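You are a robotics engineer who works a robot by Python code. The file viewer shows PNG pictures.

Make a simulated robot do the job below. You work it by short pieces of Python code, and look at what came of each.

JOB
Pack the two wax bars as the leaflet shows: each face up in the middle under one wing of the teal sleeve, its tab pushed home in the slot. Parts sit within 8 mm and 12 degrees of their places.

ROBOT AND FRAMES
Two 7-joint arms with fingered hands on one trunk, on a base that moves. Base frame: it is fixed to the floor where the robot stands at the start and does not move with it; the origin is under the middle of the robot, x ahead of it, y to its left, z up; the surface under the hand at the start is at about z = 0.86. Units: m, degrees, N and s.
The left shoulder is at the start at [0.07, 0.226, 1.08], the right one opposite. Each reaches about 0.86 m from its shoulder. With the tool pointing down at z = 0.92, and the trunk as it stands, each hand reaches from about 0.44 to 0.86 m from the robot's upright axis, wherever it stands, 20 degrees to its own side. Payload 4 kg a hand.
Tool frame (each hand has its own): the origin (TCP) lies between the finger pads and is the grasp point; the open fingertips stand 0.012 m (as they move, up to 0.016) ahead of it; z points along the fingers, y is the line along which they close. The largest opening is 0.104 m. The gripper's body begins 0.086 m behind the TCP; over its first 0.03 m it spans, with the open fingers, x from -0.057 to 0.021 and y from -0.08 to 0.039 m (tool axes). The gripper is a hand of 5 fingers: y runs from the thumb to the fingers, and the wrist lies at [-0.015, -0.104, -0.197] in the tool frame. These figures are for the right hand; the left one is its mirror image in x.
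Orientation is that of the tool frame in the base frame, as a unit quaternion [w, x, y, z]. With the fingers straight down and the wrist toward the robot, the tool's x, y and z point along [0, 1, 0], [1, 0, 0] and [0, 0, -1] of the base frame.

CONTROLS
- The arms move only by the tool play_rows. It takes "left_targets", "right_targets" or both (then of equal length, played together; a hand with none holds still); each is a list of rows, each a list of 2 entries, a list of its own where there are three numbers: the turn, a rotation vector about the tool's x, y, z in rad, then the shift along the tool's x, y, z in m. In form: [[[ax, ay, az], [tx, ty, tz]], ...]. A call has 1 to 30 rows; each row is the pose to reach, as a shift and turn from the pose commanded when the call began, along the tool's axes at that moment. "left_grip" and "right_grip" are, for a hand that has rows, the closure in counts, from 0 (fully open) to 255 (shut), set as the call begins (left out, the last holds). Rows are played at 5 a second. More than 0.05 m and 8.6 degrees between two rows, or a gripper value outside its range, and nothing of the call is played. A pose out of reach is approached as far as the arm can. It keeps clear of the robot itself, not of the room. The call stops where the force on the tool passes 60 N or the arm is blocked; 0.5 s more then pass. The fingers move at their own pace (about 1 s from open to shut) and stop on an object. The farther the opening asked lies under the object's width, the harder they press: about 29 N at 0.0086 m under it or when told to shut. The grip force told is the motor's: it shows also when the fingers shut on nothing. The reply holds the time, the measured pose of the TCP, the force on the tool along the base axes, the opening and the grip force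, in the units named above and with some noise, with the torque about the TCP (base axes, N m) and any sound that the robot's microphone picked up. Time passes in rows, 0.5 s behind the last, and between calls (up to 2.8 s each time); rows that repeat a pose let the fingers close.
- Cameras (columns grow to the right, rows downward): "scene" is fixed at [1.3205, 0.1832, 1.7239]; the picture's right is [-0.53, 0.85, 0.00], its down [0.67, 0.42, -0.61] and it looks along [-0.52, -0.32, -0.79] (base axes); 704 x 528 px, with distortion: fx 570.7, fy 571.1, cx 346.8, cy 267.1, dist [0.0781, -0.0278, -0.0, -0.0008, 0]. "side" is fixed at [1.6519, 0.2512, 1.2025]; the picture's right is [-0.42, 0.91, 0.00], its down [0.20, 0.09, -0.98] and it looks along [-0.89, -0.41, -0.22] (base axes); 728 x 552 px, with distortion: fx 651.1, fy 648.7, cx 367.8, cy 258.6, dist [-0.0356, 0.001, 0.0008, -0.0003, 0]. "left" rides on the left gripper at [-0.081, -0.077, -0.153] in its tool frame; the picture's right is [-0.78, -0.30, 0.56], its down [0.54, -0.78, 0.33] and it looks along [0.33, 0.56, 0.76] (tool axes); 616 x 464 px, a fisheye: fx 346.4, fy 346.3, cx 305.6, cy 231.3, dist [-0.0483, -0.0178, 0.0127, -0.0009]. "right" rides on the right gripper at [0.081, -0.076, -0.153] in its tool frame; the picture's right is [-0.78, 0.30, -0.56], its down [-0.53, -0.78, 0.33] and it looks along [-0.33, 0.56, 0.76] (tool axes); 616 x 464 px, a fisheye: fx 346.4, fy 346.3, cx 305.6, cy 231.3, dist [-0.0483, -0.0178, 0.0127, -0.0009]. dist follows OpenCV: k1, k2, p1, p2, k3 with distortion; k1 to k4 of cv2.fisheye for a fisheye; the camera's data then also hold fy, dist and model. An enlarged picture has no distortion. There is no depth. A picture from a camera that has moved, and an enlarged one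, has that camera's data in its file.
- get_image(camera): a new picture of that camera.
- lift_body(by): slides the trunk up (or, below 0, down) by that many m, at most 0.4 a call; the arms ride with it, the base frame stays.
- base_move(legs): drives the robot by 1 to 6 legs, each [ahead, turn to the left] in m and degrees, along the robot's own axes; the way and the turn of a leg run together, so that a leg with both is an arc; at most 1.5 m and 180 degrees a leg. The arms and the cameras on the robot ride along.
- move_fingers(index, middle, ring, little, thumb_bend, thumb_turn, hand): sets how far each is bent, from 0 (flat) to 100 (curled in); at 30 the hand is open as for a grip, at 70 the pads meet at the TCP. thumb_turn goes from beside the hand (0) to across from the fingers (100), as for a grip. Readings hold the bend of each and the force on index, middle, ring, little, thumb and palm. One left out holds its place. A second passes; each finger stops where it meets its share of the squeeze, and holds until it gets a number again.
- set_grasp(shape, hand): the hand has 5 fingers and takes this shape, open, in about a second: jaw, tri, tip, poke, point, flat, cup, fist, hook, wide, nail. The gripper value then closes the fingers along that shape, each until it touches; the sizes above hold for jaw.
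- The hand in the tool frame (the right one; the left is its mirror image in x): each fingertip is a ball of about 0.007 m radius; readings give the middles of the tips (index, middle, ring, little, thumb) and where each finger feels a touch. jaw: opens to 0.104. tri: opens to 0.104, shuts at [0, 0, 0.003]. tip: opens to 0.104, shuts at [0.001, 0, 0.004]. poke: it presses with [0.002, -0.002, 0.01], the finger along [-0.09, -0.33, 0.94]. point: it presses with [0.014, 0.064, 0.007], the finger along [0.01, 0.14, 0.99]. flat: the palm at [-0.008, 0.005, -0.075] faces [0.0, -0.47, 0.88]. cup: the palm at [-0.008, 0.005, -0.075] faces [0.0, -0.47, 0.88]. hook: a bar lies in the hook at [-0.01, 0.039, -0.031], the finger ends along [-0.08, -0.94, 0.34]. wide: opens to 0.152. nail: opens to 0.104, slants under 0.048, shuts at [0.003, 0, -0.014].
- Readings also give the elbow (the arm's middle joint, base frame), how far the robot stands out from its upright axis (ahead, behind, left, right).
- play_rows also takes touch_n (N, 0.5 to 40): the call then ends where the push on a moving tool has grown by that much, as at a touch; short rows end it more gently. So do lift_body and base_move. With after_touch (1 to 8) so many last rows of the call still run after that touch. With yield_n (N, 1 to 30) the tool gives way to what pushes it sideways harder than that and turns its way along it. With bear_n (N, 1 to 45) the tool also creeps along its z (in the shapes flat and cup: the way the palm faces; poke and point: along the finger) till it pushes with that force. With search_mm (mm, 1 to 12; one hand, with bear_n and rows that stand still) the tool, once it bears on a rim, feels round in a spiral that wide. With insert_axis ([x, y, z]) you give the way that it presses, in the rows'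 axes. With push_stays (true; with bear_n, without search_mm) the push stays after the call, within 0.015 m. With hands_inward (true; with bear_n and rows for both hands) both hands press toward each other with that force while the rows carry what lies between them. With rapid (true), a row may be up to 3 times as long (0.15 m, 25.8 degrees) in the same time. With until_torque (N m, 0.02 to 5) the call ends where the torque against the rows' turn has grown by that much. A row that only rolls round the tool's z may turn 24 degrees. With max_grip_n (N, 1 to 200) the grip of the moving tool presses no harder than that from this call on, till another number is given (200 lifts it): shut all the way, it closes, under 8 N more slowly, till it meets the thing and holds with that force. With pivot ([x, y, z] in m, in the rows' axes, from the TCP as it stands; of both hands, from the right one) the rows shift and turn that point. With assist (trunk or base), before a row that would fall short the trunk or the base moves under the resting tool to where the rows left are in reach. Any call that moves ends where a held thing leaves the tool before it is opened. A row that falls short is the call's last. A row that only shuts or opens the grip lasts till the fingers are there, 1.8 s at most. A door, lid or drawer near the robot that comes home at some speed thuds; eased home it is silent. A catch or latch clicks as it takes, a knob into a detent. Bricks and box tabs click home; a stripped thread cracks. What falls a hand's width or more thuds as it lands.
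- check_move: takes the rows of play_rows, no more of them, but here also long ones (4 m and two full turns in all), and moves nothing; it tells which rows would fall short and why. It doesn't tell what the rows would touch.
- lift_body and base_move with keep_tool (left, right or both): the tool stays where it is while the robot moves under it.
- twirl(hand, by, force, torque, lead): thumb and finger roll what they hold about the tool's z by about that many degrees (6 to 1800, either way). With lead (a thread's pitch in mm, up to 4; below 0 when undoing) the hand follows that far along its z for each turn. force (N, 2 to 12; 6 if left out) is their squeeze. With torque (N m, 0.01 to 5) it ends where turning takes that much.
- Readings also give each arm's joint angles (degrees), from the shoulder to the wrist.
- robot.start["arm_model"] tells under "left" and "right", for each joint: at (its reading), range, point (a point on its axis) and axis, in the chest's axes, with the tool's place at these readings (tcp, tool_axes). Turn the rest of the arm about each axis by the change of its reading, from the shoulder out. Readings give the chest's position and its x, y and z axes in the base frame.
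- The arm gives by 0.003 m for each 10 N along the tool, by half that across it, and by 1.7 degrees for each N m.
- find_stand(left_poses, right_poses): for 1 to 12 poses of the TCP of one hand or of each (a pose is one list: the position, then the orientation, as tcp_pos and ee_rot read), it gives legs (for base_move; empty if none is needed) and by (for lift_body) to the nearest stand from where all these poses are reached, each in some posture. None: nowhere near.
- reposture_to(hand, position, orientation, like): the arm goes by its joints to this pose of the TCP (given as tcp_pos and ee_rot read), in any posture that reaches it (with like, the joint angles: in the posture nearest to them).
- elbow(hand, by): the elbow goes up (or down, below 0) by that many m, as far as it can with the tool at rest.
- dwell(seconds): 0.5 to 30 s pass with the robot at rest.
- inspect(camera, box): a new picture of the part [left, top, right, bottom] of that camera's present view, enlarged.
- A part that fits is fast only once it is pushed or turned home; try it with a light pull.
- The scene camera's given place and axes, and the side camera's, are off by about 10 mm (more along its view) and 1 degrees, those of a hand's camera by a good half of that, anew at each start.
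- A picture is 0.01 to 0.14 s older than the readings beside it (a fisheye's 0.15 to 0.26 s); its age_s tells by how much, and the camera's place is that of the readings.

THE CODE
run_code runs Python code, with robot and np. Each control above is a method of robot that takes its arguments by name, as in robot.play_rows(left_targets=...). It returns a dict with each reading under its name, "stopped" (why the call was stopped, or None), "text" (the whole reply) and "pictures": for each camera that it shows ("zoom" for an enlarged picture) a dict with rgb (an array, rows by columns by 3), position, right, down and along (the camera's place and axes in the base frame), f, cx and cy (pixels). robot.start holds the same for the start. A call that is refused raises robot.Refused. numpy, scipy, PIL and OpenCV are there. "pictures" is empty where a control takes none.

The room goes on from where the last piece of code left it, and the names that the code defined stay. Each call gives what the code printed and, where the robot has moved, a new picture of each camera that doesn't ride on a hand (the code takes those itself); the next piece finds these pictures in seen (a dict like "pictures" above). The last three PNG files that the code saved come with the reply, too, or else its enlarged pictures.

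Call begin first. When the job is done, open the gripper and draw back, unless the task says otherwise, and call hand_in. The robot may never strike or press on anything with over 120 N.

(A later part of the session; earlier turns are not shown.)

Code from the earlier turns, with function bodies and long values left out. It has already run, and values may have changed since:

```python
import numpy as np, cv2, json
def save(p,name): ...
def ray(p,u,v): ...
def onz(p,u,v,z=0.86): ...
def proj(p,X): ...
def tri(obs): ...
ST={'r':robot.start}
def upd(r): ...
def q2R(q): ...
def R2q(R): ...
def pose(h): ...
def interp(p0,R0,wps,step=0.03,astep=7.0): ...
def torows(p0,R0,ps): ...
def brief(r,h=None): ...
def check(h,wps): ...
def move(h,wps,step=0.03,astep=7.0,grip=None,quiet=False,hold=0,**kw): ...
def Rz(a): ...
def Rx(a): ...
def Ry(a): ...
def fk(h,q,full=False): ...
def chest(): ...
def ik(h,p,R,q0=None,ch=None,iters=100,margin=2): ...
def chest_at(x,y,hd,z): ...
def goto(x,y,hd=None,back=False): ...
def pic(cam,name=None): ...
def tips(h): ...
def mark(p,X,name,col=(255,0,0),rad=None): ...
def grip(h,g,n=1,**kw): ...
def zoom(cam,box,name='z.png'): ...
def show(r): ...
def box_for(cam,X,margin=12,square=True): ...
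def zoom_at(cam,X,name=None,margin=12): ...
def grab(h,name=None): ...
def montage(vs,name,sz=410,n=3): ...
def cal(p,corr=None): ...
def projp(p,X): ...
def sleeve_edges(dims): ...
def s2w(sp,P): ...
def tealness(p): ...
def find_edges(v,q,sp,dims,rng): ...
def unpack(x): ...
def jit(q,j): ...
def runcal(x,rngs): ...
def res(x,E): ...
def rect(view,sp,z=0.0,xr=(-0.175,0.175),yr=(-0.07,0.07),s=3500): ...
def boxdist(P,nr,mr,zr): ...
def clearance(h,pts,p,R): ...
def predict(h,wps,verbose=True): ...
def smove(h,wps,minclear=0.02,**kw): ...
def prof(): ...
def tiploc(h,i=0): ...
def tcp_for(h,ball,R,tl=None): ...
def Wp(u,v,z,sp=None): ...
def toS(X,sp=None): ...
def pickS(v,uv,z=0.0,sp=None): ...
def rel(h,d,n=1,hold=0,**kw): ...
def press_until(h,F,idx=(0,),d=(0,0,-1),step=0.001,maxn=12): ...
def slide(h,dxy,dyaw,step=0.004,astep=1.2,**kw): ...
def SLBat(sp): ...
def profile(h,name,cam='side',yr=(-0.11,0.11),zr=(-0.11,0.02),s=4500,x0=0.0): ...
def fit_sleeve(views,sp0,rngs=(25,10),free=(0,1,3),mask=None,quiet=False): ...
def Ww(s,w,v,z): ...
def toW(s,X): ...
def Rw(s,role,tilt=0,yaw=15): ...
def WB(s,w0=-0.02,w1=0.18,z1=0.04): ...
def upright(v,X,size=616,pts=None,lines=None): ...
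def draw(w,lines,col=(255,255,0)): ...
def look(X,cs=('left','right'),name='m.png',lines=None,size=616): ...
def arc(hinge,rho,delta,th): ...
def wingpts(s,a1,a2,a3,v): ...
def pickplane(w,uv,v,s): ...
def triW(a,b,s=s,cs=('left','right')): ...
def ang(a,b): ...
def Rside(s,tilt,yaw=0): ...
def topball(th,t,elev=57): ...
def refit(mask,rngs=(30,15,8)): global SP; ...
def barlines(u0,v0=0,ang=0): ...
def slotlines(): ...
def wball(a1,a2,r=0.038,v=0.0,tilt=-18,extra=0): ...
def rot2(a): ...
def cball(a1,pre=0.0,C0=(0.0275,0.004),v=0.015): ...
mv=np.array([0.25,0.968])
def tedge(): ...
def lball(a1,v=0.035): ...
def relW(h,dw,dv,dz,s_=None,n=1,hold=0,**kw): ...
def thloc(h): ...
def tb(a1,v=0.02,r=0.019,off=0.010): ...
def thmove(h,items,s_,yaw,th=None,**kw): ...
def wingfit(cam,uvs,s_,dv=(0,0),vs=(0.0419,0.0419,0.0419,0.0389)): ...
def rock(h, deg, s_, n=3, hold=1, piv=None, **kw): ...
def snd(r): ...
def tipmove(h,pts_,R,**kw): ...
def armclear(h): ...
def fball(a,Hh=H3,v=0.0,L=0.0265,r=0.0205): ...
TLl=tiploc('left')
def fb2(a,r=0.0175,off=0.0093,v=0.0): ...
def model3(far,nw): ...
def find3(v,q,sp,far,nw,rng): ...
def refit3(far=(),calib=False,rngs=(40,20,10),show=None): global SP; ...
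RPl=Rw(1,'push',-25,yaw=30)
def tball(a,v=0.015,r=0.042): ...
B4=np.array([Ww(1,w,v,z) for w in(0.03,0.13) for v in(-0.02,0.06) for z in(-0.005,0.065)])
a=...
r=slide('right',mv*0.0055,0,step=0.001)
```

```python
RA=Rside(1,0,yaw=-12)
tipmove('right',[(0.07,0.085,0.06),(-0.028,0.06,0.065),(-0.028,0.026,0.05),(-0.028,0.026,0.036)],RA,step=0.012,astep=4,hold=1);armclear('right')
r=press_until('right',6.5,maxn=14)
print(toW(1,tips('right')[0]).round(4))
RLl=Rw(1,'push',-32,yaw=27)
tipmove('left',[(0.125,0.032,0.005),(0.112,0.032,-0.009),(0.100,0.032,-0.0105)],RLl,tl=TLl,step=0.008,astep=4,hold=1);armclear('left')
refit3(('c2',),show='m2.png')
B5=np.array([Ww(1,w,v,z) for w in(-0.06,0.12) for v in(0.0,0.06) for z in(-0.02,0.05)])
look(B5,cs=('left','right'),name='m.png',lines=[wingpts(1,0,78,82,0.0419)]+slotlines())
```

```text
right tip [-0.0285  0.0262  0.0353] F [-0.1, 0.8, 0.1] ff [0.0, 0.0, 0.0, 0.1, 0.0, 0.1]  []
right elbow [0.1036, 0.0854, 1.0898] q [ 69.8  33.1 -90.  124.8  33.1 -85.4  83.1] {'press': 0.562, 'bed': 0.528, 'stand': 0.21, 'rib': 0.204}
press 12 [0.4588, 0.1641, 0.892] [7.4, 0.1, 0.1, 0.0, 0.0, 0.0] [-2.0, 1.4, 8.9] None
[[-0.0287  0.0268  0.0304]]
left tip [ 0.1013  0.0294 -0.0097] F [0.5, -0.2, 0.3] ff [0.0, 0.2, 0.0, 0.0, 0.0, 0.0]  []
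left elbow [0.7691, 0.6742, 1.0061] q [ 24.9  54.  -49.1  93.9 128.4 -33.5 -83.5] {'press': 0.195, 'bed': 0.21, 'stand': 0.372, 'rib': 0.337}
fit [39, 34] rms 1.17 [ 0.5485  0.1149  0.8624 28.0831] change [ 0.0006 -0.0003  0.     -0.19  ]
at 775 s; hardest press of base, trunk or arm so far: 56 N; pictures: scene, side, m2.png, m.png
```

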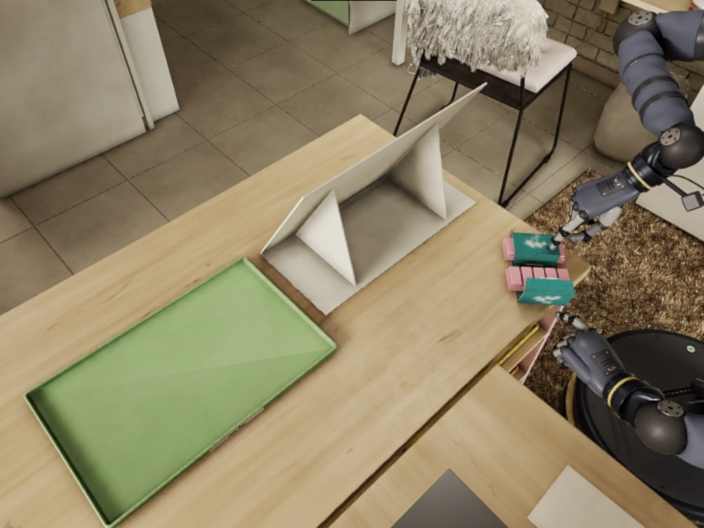

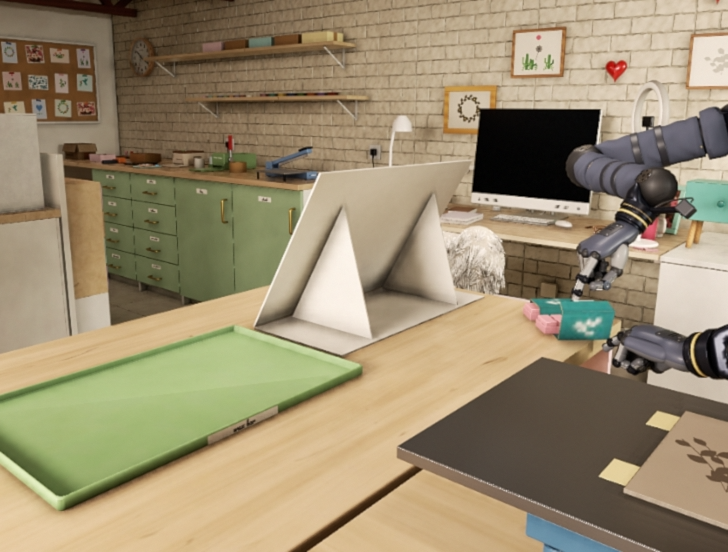

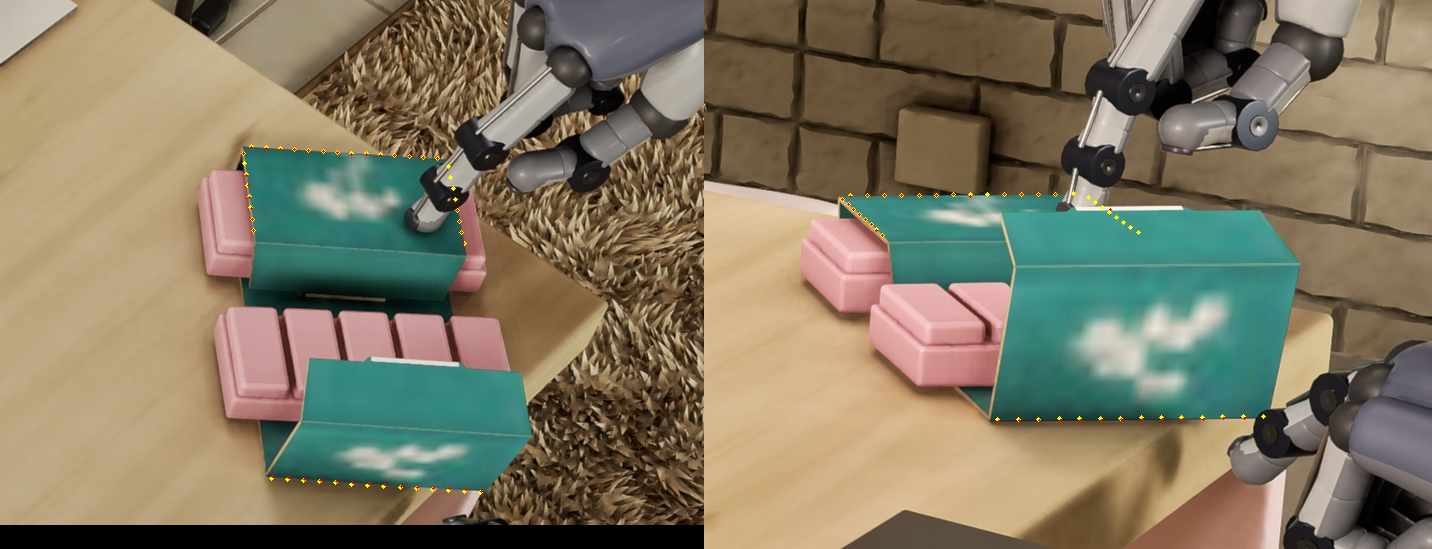

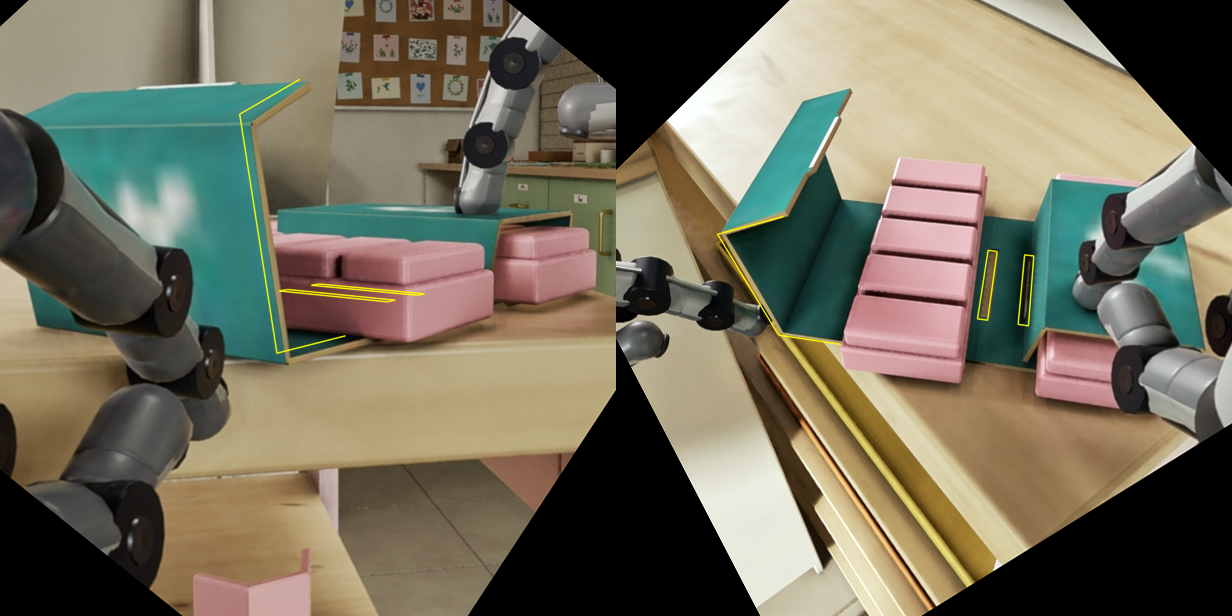

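```python
tipmove('left',[(0.090,0.032,-0.0105),lball(0,0.032)]+[tuple(np.array(lball(a,0.032))+[0,0,0.0015]) for a in(5,10,15,20,26,33,40)],RLl,tl=TLl,step=0.002,hold=1)
print(ST['r']['right_finger forces'])
refit3((),show='m2.png')
B5=np.array([Ww(1,w,v,z) for w in(-0.03,0.10) for v in(0.0,0.06) for z in(-0.005,0.06)])
look(B5,cs=('left','right'),name='m.png',lines=[wingpts(1,40,78,82,0.0419)]+slotlines())
```

```text
left tip [0.0797 0.0321 0.0116] F [3.1, 1.2, -1.2] ff [3.3, 0.1, 0.0, 0.1, 0.0, 0.1]  []
[7.9, 0.0, 0.0, 0.1, 0.0, 0.0]
fit [24, 14] rms 0.76 [ 0.5469  0.1131  0.8624 28.6482] change [-0.0016 -0.0018  0.      0.5651]
at 780 s; hardest press of base, trunk or arm so far: 56 N; pictures: scene, side, m2.png, m.png
```

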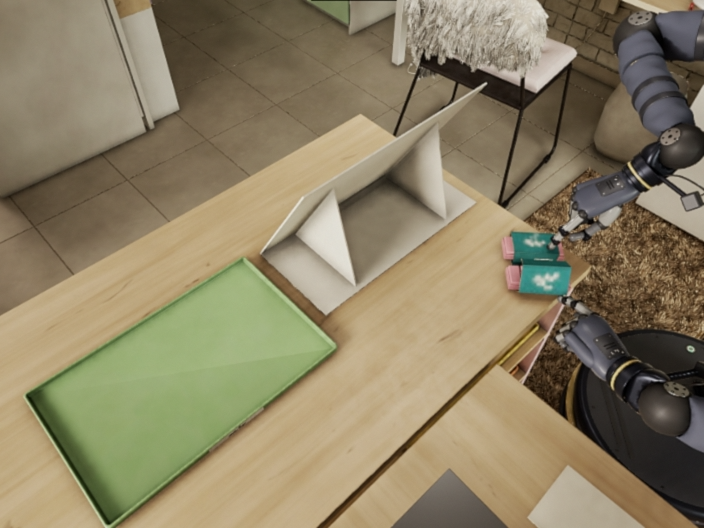

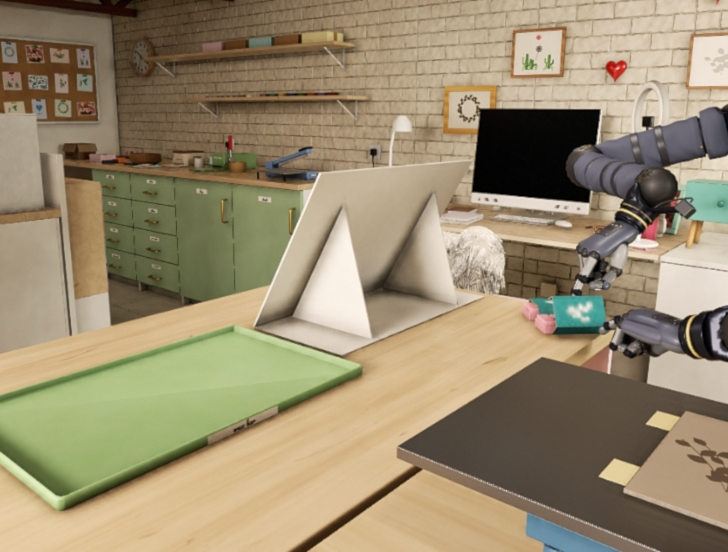

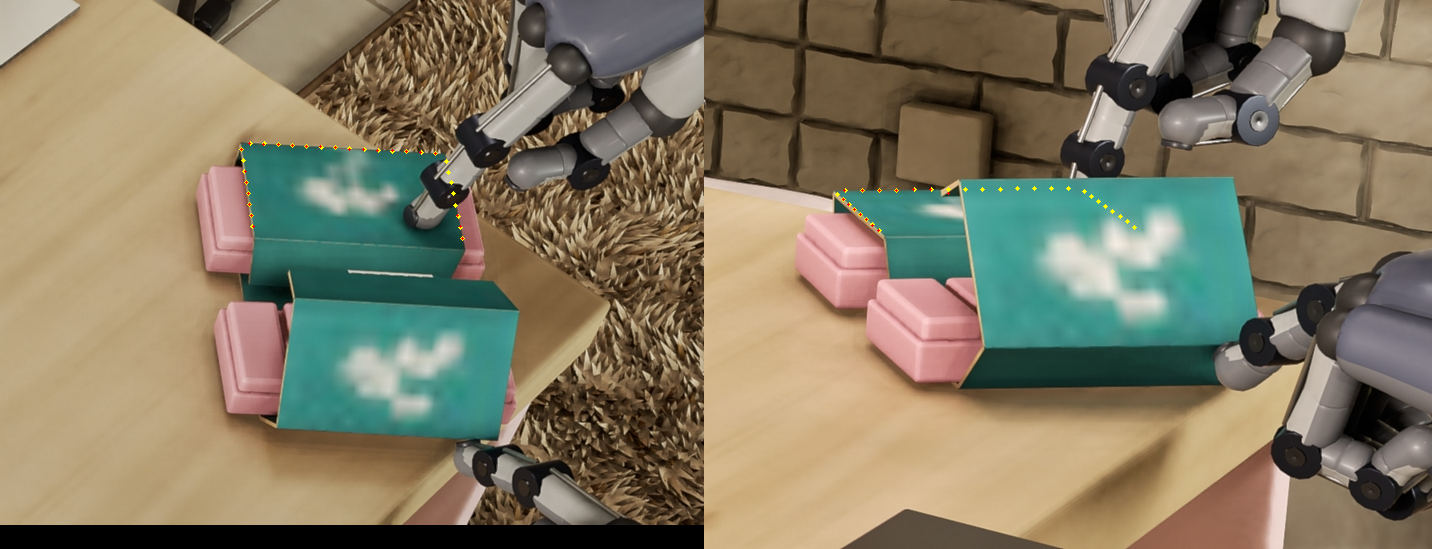

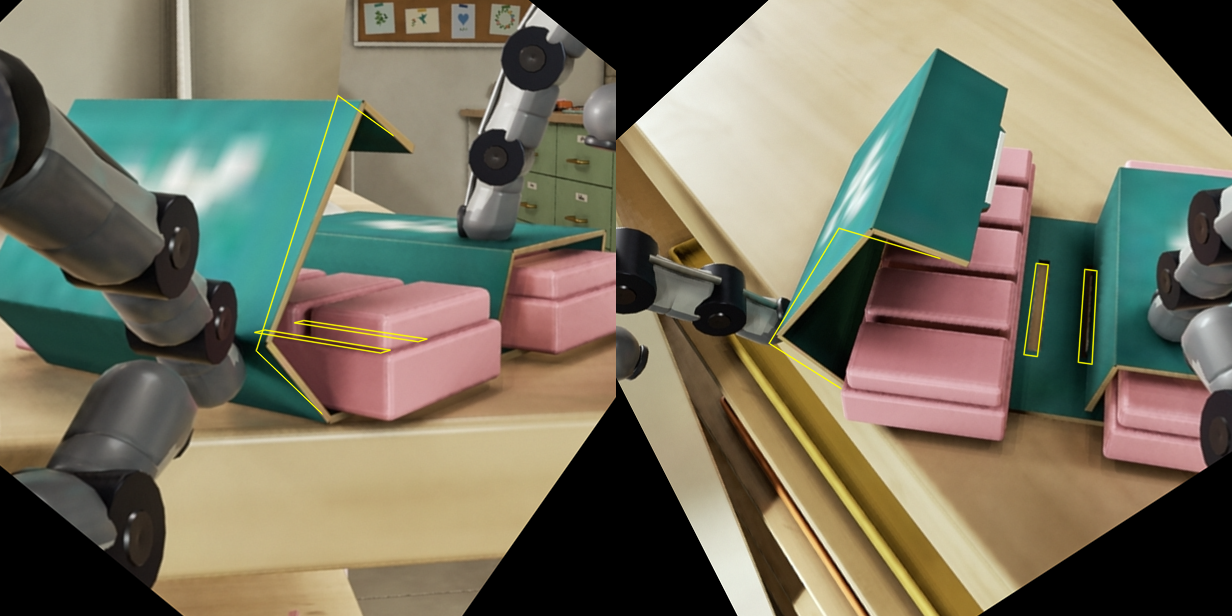

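```python
print(toW(1,tips('left')[0]))
relW('left',0.0008,0,0.002,n=1,hold=1)
for a in(52,58,64,70):
    t=np.radians(a);L=0.0245*np.radians(6)
    r=relW('left',-L*np.sin(t)*0.95,0,L*np.cos(t),n=2,hold=1)
refit3((),show=None)
look(B5,cs=('left','right'),name='m.png',lines=[wingpts(1,72,78,82,0.0419)]+slotlines())
```

```text
[[0.0823 0.0322 0.0116]]
left tip [0.0824 0.0322 0.0119] ff [1.4, 0.0, 0.0, 0.0, 0.0, 0.1] F [0.6, 0.3, -1.8]  {}
left tip [0.0825 0.0345 0.0116] ff [0.8, 0.1, 0.0, 0.0, 0.0, 0.0] F [0.2, 1.3, -0.5]  {}
left tip [0.083  0.0332 0.0122] ff [2.7, 0.1, 0.1, 0.0, 0.0, 0.0] F [1.6, 1.3, -1.4]  {}
left tip [0.0778 0.0337 0.0156] ff [2.8, 0.1, 0.0, 0.1, 0.0, 0.1] F [1.6, 1.5, -0.6]  {}
left tip [0.0751 0.0329 0.0174] ff [3.3, 0.1, 0.1, 0.0, 0.0, 0.1] F [2.7, 3.0, -0.5]  {}
fit [25, 11] rms 0.30 [ 0.5473  0.1133  0.8624 28.0662] change [ 0.0004  0.0002  0.     -0.5821]
at 785 s; hardest press of base, trunk or arm so far: 56 N; pictures: scene, side, m.png
```

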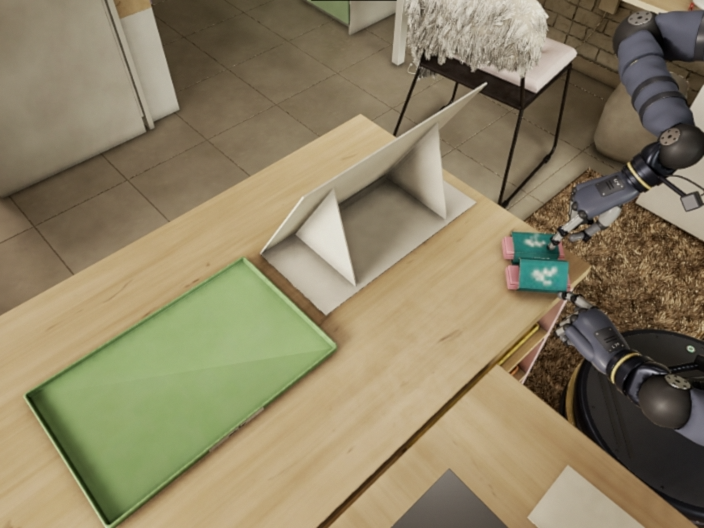

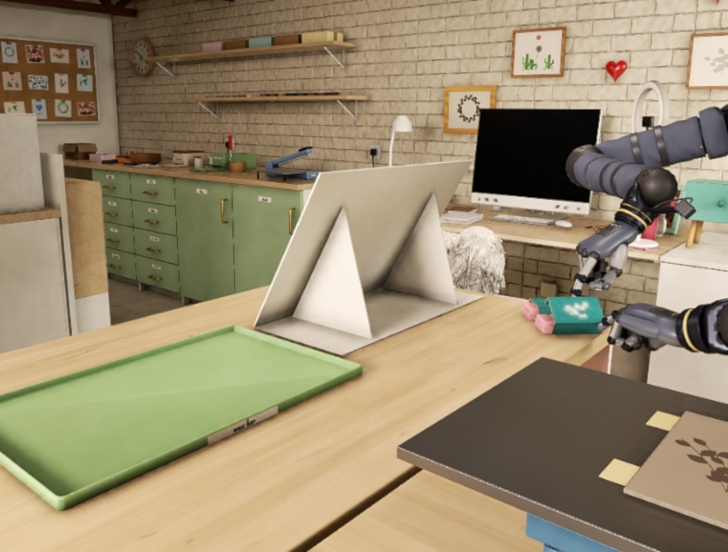

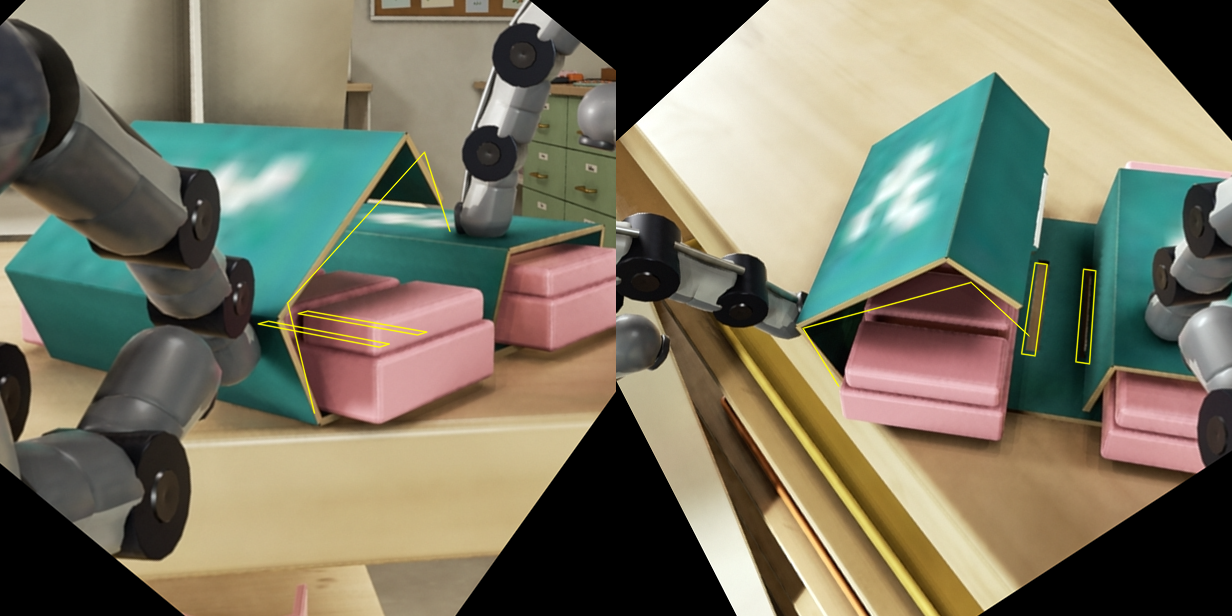

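```python
B6=np.array([Ww(1,w,v,z) for w in(0.04,0.09) for v in(0.025,0.056) for z in(-0.005,0.03)])
look(B6,cs=('left','right'),name='m.png',lines=[wingpts(1,64,78,82,0.0419)]+barlines(0.035))
B7=np.array([Ww(1,w,v,z) for w in(-0.07,0.085) for v in(-0.06,0.06) for z in(-0.005,0.05)])
look(B7,cs=('scene','side'),name='m2.png',lines=[wingpts(1,64,78,82,-0.0419)]+barlines(0.035)+barlines(-0.035))
r=upd(robot.dwell(seconds=2.0));print(r['left_contact_force'],r['left_finger forces'],r['left_touch'],r['left_fingertips'][0],r['right_contact_force'])
p,R=pose('left');print(toW(1,p+R@np.array(r['left_touch'][0])))
```

```text
[1.8, 0.8, 0.4] [1.2, 0.1, 0.0, 0.0, 0.1, 0.1] [[-0.0194, 0.0697, -0.0026], None, None, None, None] [-0.014, 0.0637, -0.0002] [-2.2, -2.0, 7.3]
[[0.0676 0.0373 0.0218]]
at 787 s; hardest press of base, trunk or arm so far: 56 N; pictures: scene, side, m.png, m2.png
```

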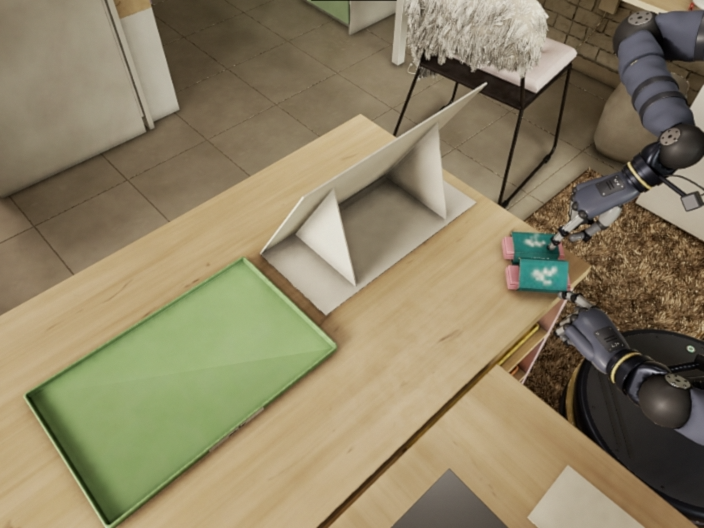

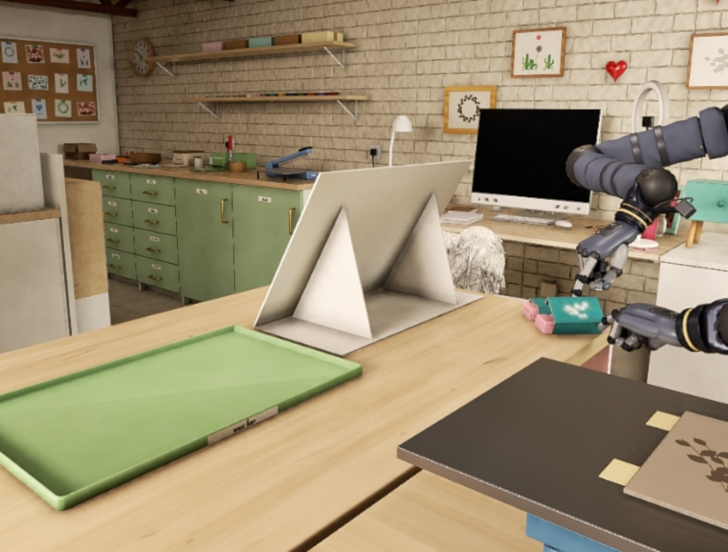

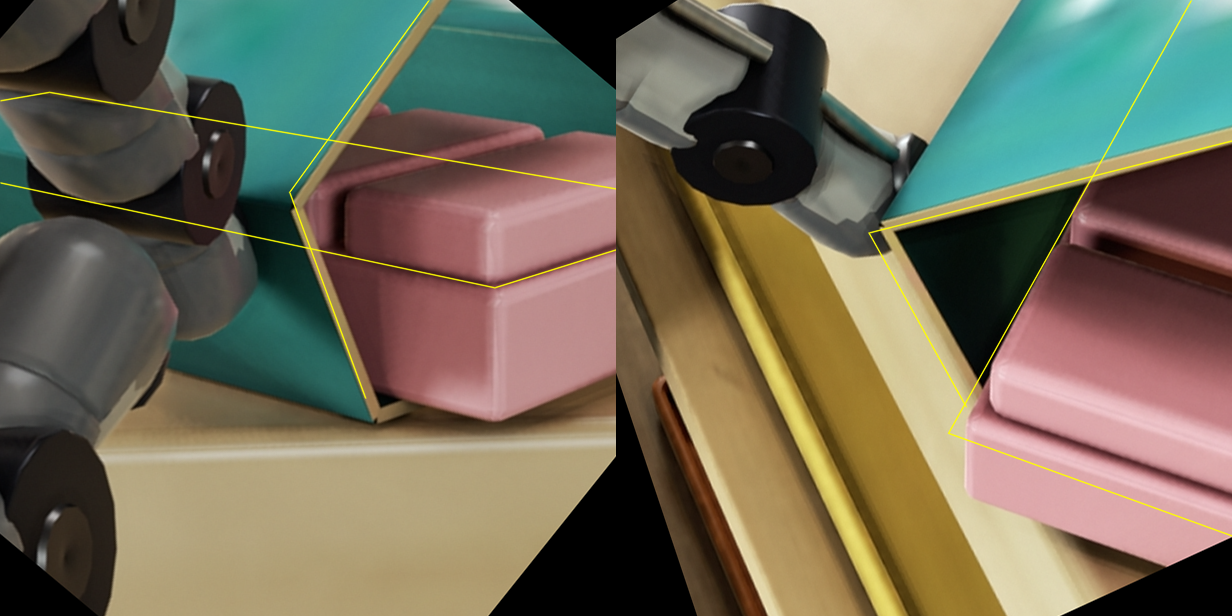

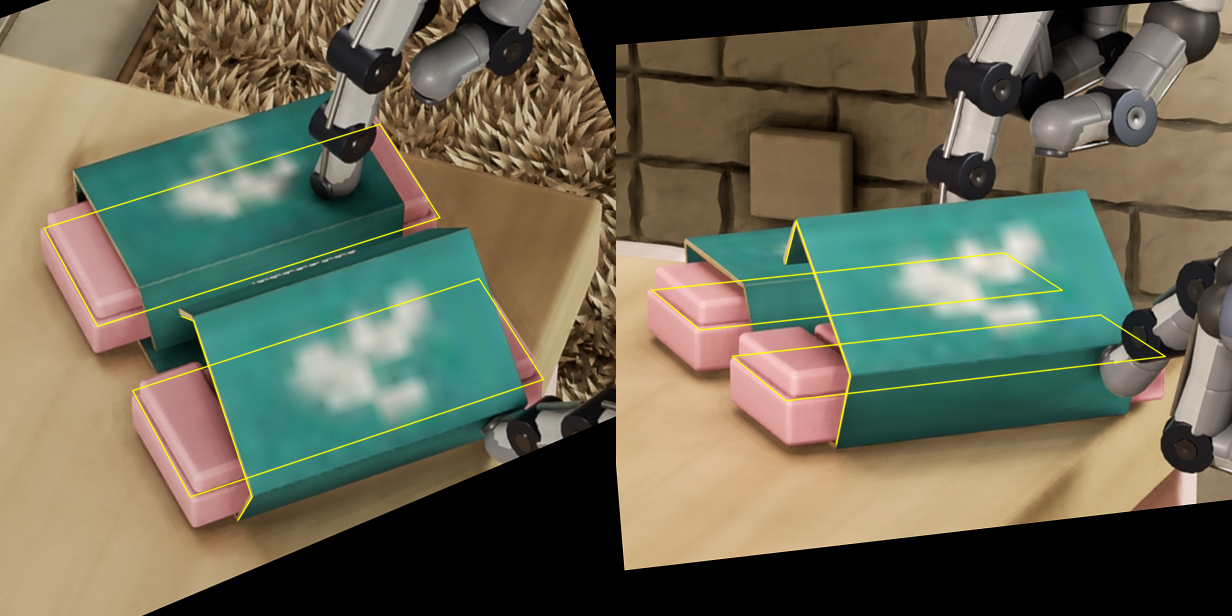

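```python
for a in(68,73,78,83,88):
    t=np.radians(a);L=0.0235*np.radians(5)
    r=relW('left',-L*np.sin(t),0,L*np.cos(t)*0.9,n=2,hold=4)
refit3(('c1',),show=None)
look(B5,cs=('left','right'),name='m.png',lines=[wingpts(1,88,78,82,0.0419)]+slotlines())
print(ST['r']['right_finger forces'])
```

```text
left tip [0.0724 0.0343 0.0157] ff [3.5, 0.0, 0.0, 0.0, 0.0, 0.1] F [1.9, 1.8, -0.7]  {}
left tip [0.0722 0.0348 0.0164] ff [2.2, 0.0, 0.1, 0.0, 0.0, 0.1] F [2.3, 1.7, -0.7]  {}
left tip [0.0695 0.0343 0.0179] ff [3.5, 0.0, 0.0, 0.1, 0.1, 0.1] F [3.0, 2.5, -0.9]  {}
left tip [0.067  0.0338 0.0172] ff [3.6, 0.0, 0.0, 0.0, 0.1, 0.1] F [4.0, 1.9, -1.1]  {}
left tip [0.0659 0.034  0.0176] ff [3.6, 0.0, 0.0, 0.0, 0.1, 0.0] F [3.2, 2.8, -0.8]  {}
fit [37, 36] rms 1.45 [ 0.5461  0.1124  0.8624 28.0875] change [-0.0012 -0.0009  0.      0.0213] 
[8.2, 0.1, 0.1, 0.1, 0.0, 0.1]
at 795 s; hardest press of base, trunk or arm so far: 56 N; pictures: scene, side, m.png
```

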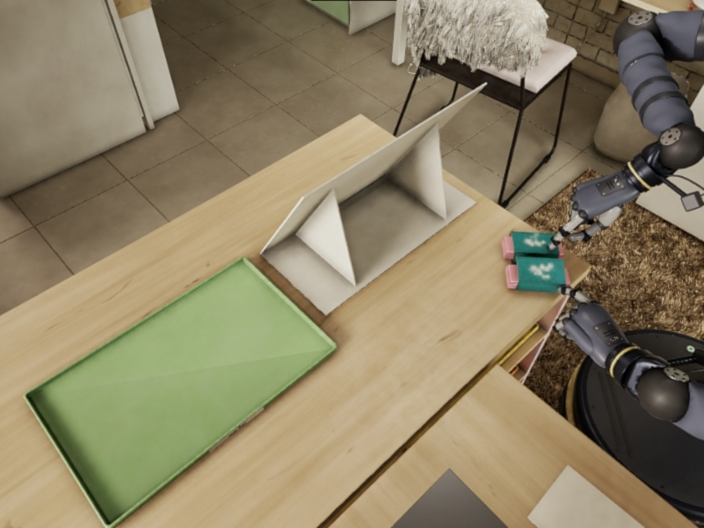

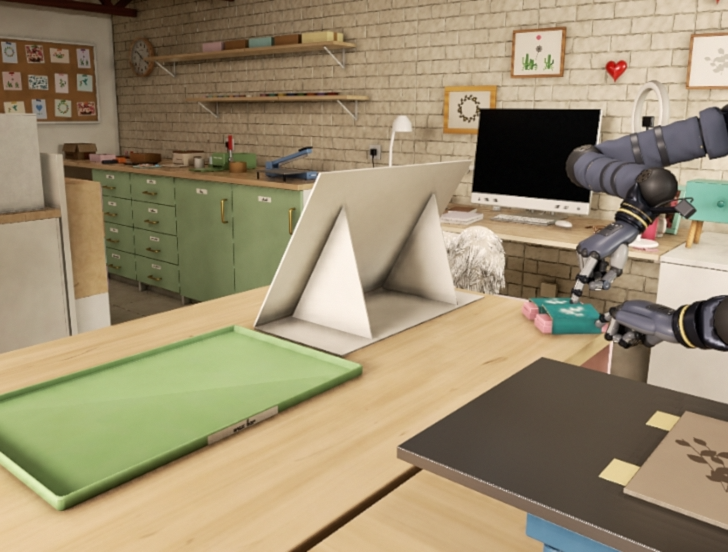

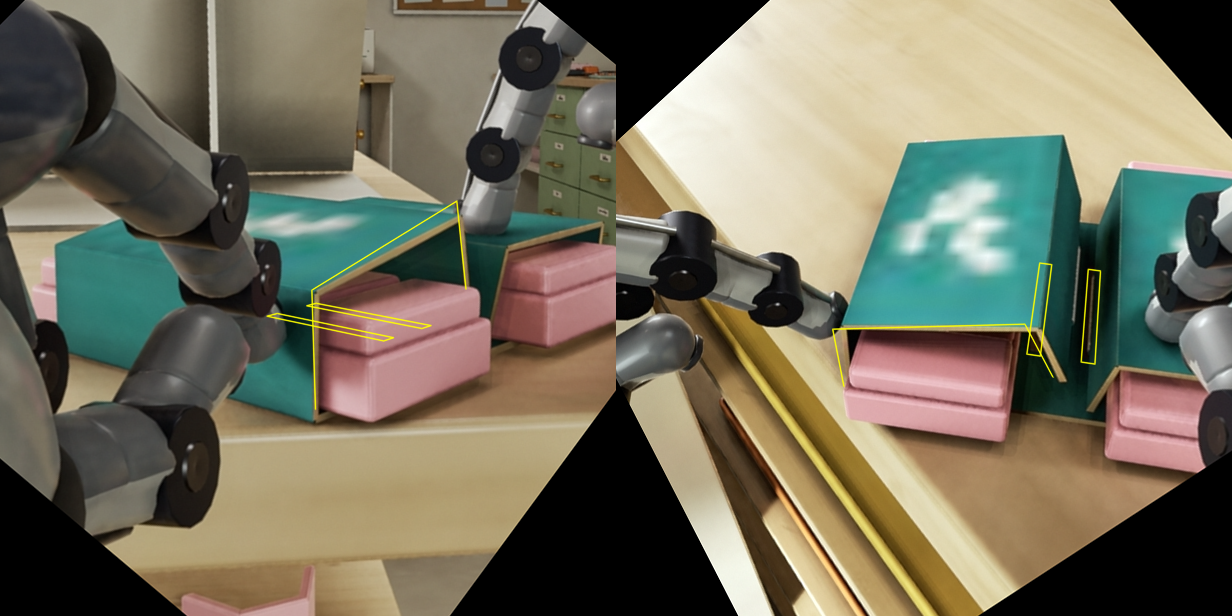

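```python
r=upd(robot.dwell(seconds=4.0));print(r['left_contact_force'],r['left_finger forces'])
for d in((0.003,-0.0003),(0.003,-0.0008),(0.003,-0.001),(0.003,-0.0015),(0.003,-0.002)):
    relW('left',d[0],0,d[1],n=2,hold=1)
relW('left',0.015,0,-0.002,n=3,hold=2)
refit3((),show=None)
look(B5,cs=('left','right'),name='m.png',lines=[wingpts(1,58,78,82,0.0419)]+slotlines())
```

```text
[1.4, 0.6, 0.5] [1.6, 0.0, 0.0, 0.0, 0.0, 0.0]
left tip [0.0674 0.0335 0.0191] ff [0.0, 0.1, 0.0, 0.0, 0.0, 0.1] F [0.9, 0.8, -0.6]  {}
left tip [0.0731 0.0334 0.0165] ff [0.0, 0.1, 0.1, 0.0, 0.0, 0.0] F [0.0, 0.0, -0.1]  {}
left tip [0.0745 0.0353 0.0141] ff [0.0, 0.0, 0.1, 0.1, 0.1, 0.0] F [-0.2, -0.2, 0.3]  {}
left tip [0.0789 0.0353 0.0133] ff [0.0, 0.0, 0.0, 0.1, 0.1, 0.0] F [0.4, 0.5, 0.2]  {}
left tip [0.0813 0.0345 0.0113] ff [0.0, 0.0, 0.0, 0.0, 0.0, 0.0] F [0.7, -0.5, 0.3]  {}
left tip [0.0945 0.0345 0.0107] ff [0.0, 0.0, 0.0, 0.0, 0.0, 0.0] F [-0.1, 0.8, 0.1]  {}
fit [25, 23] rms 0.53 [ 0.5466  0.1128  0.8624 28.0676] change [ 0.0005  0.0004  0.     -0.0199]
at 804 s; hardest press of base, trunk or arm so far: 56 N; pictures: scene, side, m.png
```

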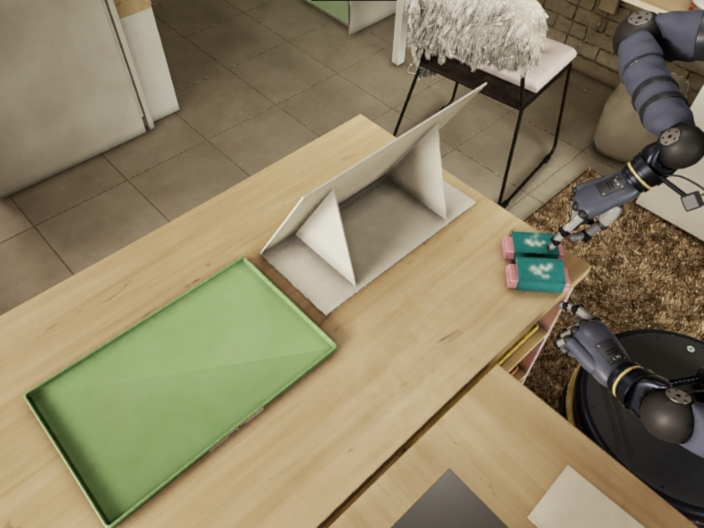

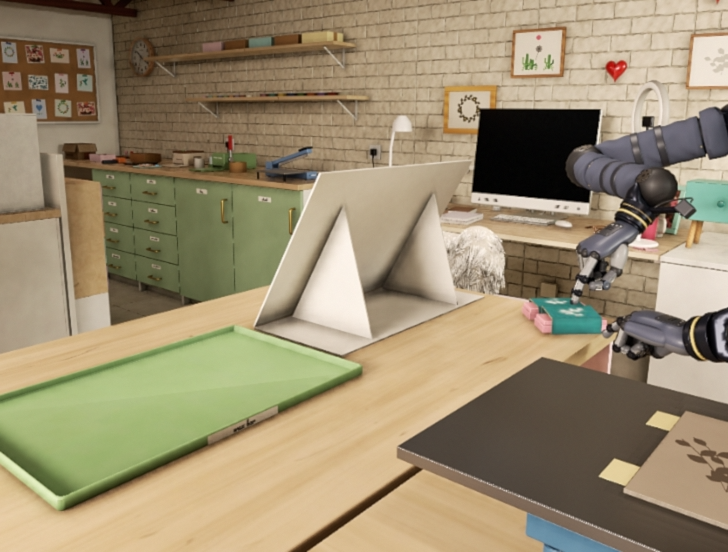

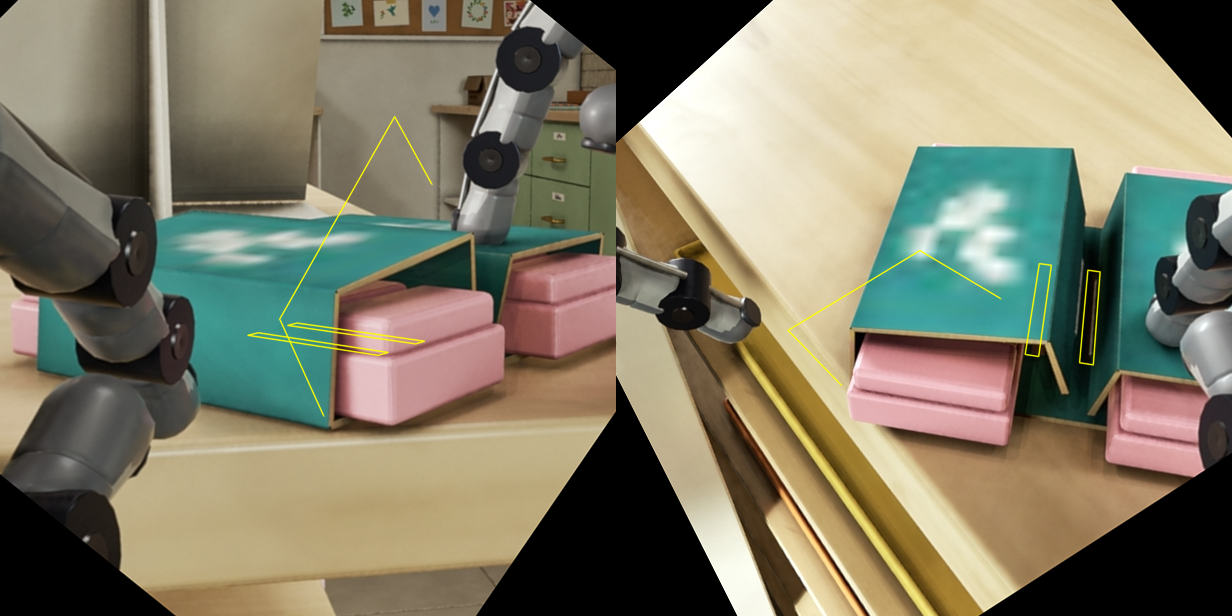

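```python
r=upd(robot.dwell(seconds=3.0));print(r['right_contact_force'])
look(B5,cs=('left','right'),name='m2.png',lines=[wingpts(1,94,78,82,0.0419)]+slotlines())
relW('right',0,0,0.006,n=6,hold=1)
relW('right',0,0,0.008,n=3,hold=1)
r=upd(robot.dwell(seconds=2.0))
refit3((),show=None)
look(B5,cs=('left','right'),name='m.png',lines=[wingpts(1,94,78,82,0.0419)]+slotlines())
```

```text
[-0.3, -0.6, 7.2]
right tip [-0.0282  0.0307  0.0305] ff [1.6, 0.0, 0.1, 0.0, 0.0, 0.0] F [1.2, 0.6, 1.6]  {}
right tip [-0.0274  0.0291  0.0395] ff [0.0, 0.0, 0.0, 0.0, 0.0, 0.0] F [0.4, -0.1, 0.1]  {}
fit [24, 25] rms 0.45 [ 0.5455  0.1138  0.8624 27.3157] change [-0.0011  0.001   0.     -0.7518]
at 812 s; hardest press of base, trunk or arm so far: 56 N; pictures: scene, side, m2.png, m.png
```

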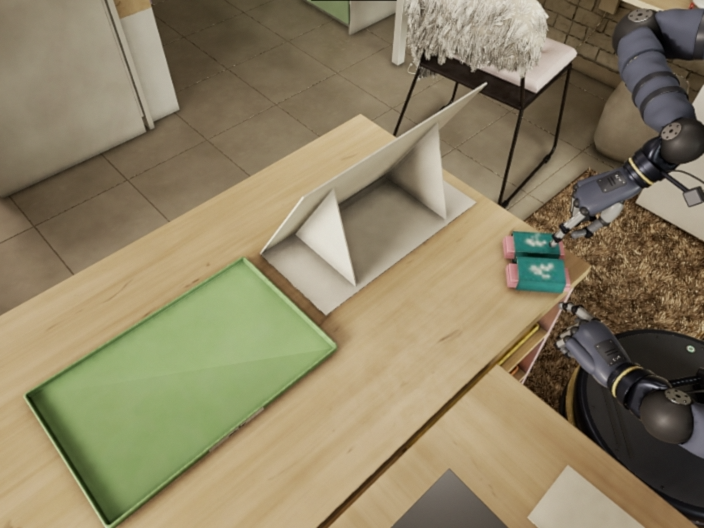

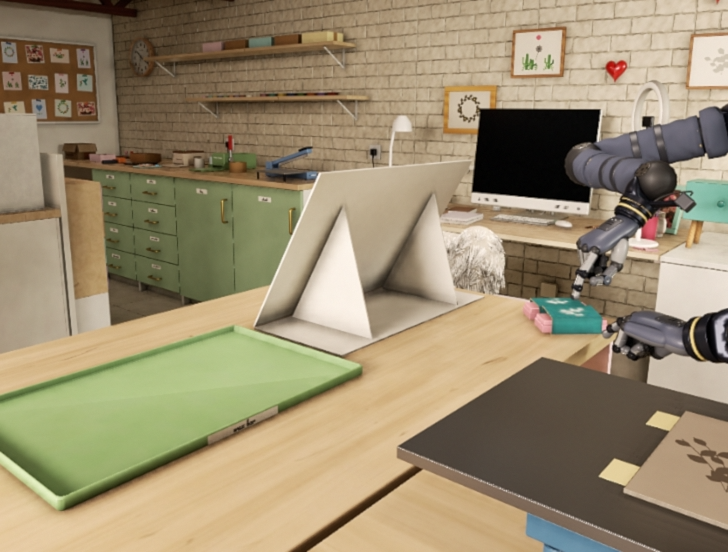

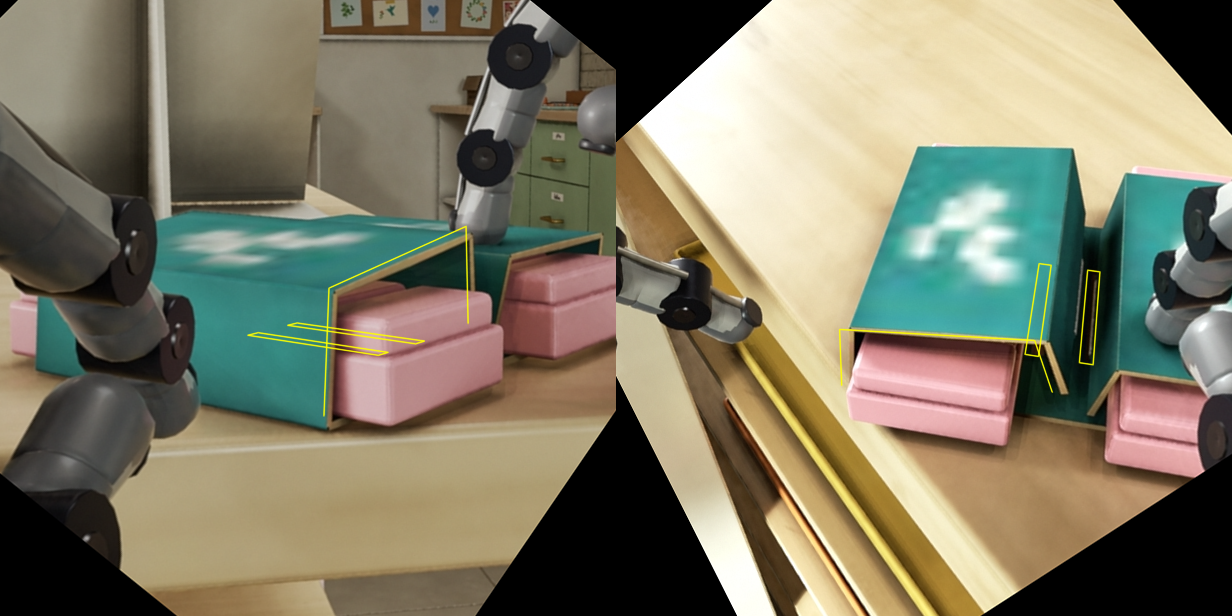

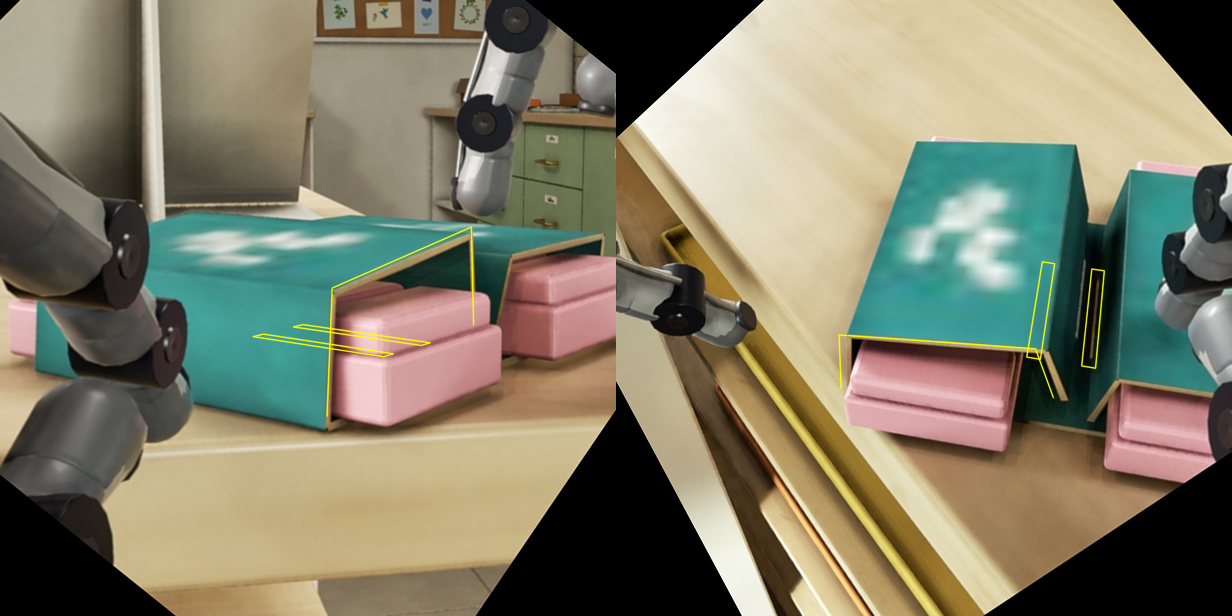

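```python
relW('right',0,-0.005,-0.006,n=2)
r=press_until('right',6.5,maxn=14)
print(toW(1,tips('right')[0]).round(4))
RD=Rw(1,'push',-22,yaw=22)
tipmove('left',[(0.10,0.03,0.03),(0.085,0.022,0.048),(0.054,0.02,0.046),(0.054,0.02,0.038)],RD,tl=TLl,step=0.008,astep=3,hold=1);armclear('left')
refit3((),show=None)
B8=np.array([Ww(1,w,v,z) for w in(-0.02,0.075) for v in(-0.02,0.05) for z in(-0.002,0.045)])
look(B8,cs=('left','right'),name='m.png',lines=[wingpts(1,94,78,82,0.0419)]+slotlines())
print(toW(1,tips('left')[0]).round(4))
```

```text
right tip [-0.0276  0.0222  0.0313] ff [0.1, 0.0, 0.1, 0.1, 0.0, 0.1] F [0.1, 0.1, 0.6]  {}
press 9 [0.463, 0.1584, 0.8905] [8.0, 0.0, 0.0, 0.1, 0.0, 0.0] [-2.2, 0.5, 7.2] None
[[-0.026   0.0206  0.0292]]
left tip [0.0554 0.0214 0.0396] F [0.0, 0.8, -0.4] ff [0.0, 0.0, 0.1, 0.0, 0.1, 0.1]  []
left elbow [0.7974, 0.6166, 1.0503] q [ 45.6  53.  -62.5  99.7 107.4 -37.4 -53.6] {'press': 0.204, 'bed': 0.229, 'stand': 0.317, 'rib': 0.282}
fit [24, 25] rms 0.47 [ 0.5461  0.1137  0.8624 27.2816] change [ 0.0006 -0.0001  0.     -0.0342] 
[[0.0549 0.0218 0.0396]]
at 821 s; hardest press of base, trunk or arm so far: 56 N; pictures: scene, side, m.png
```

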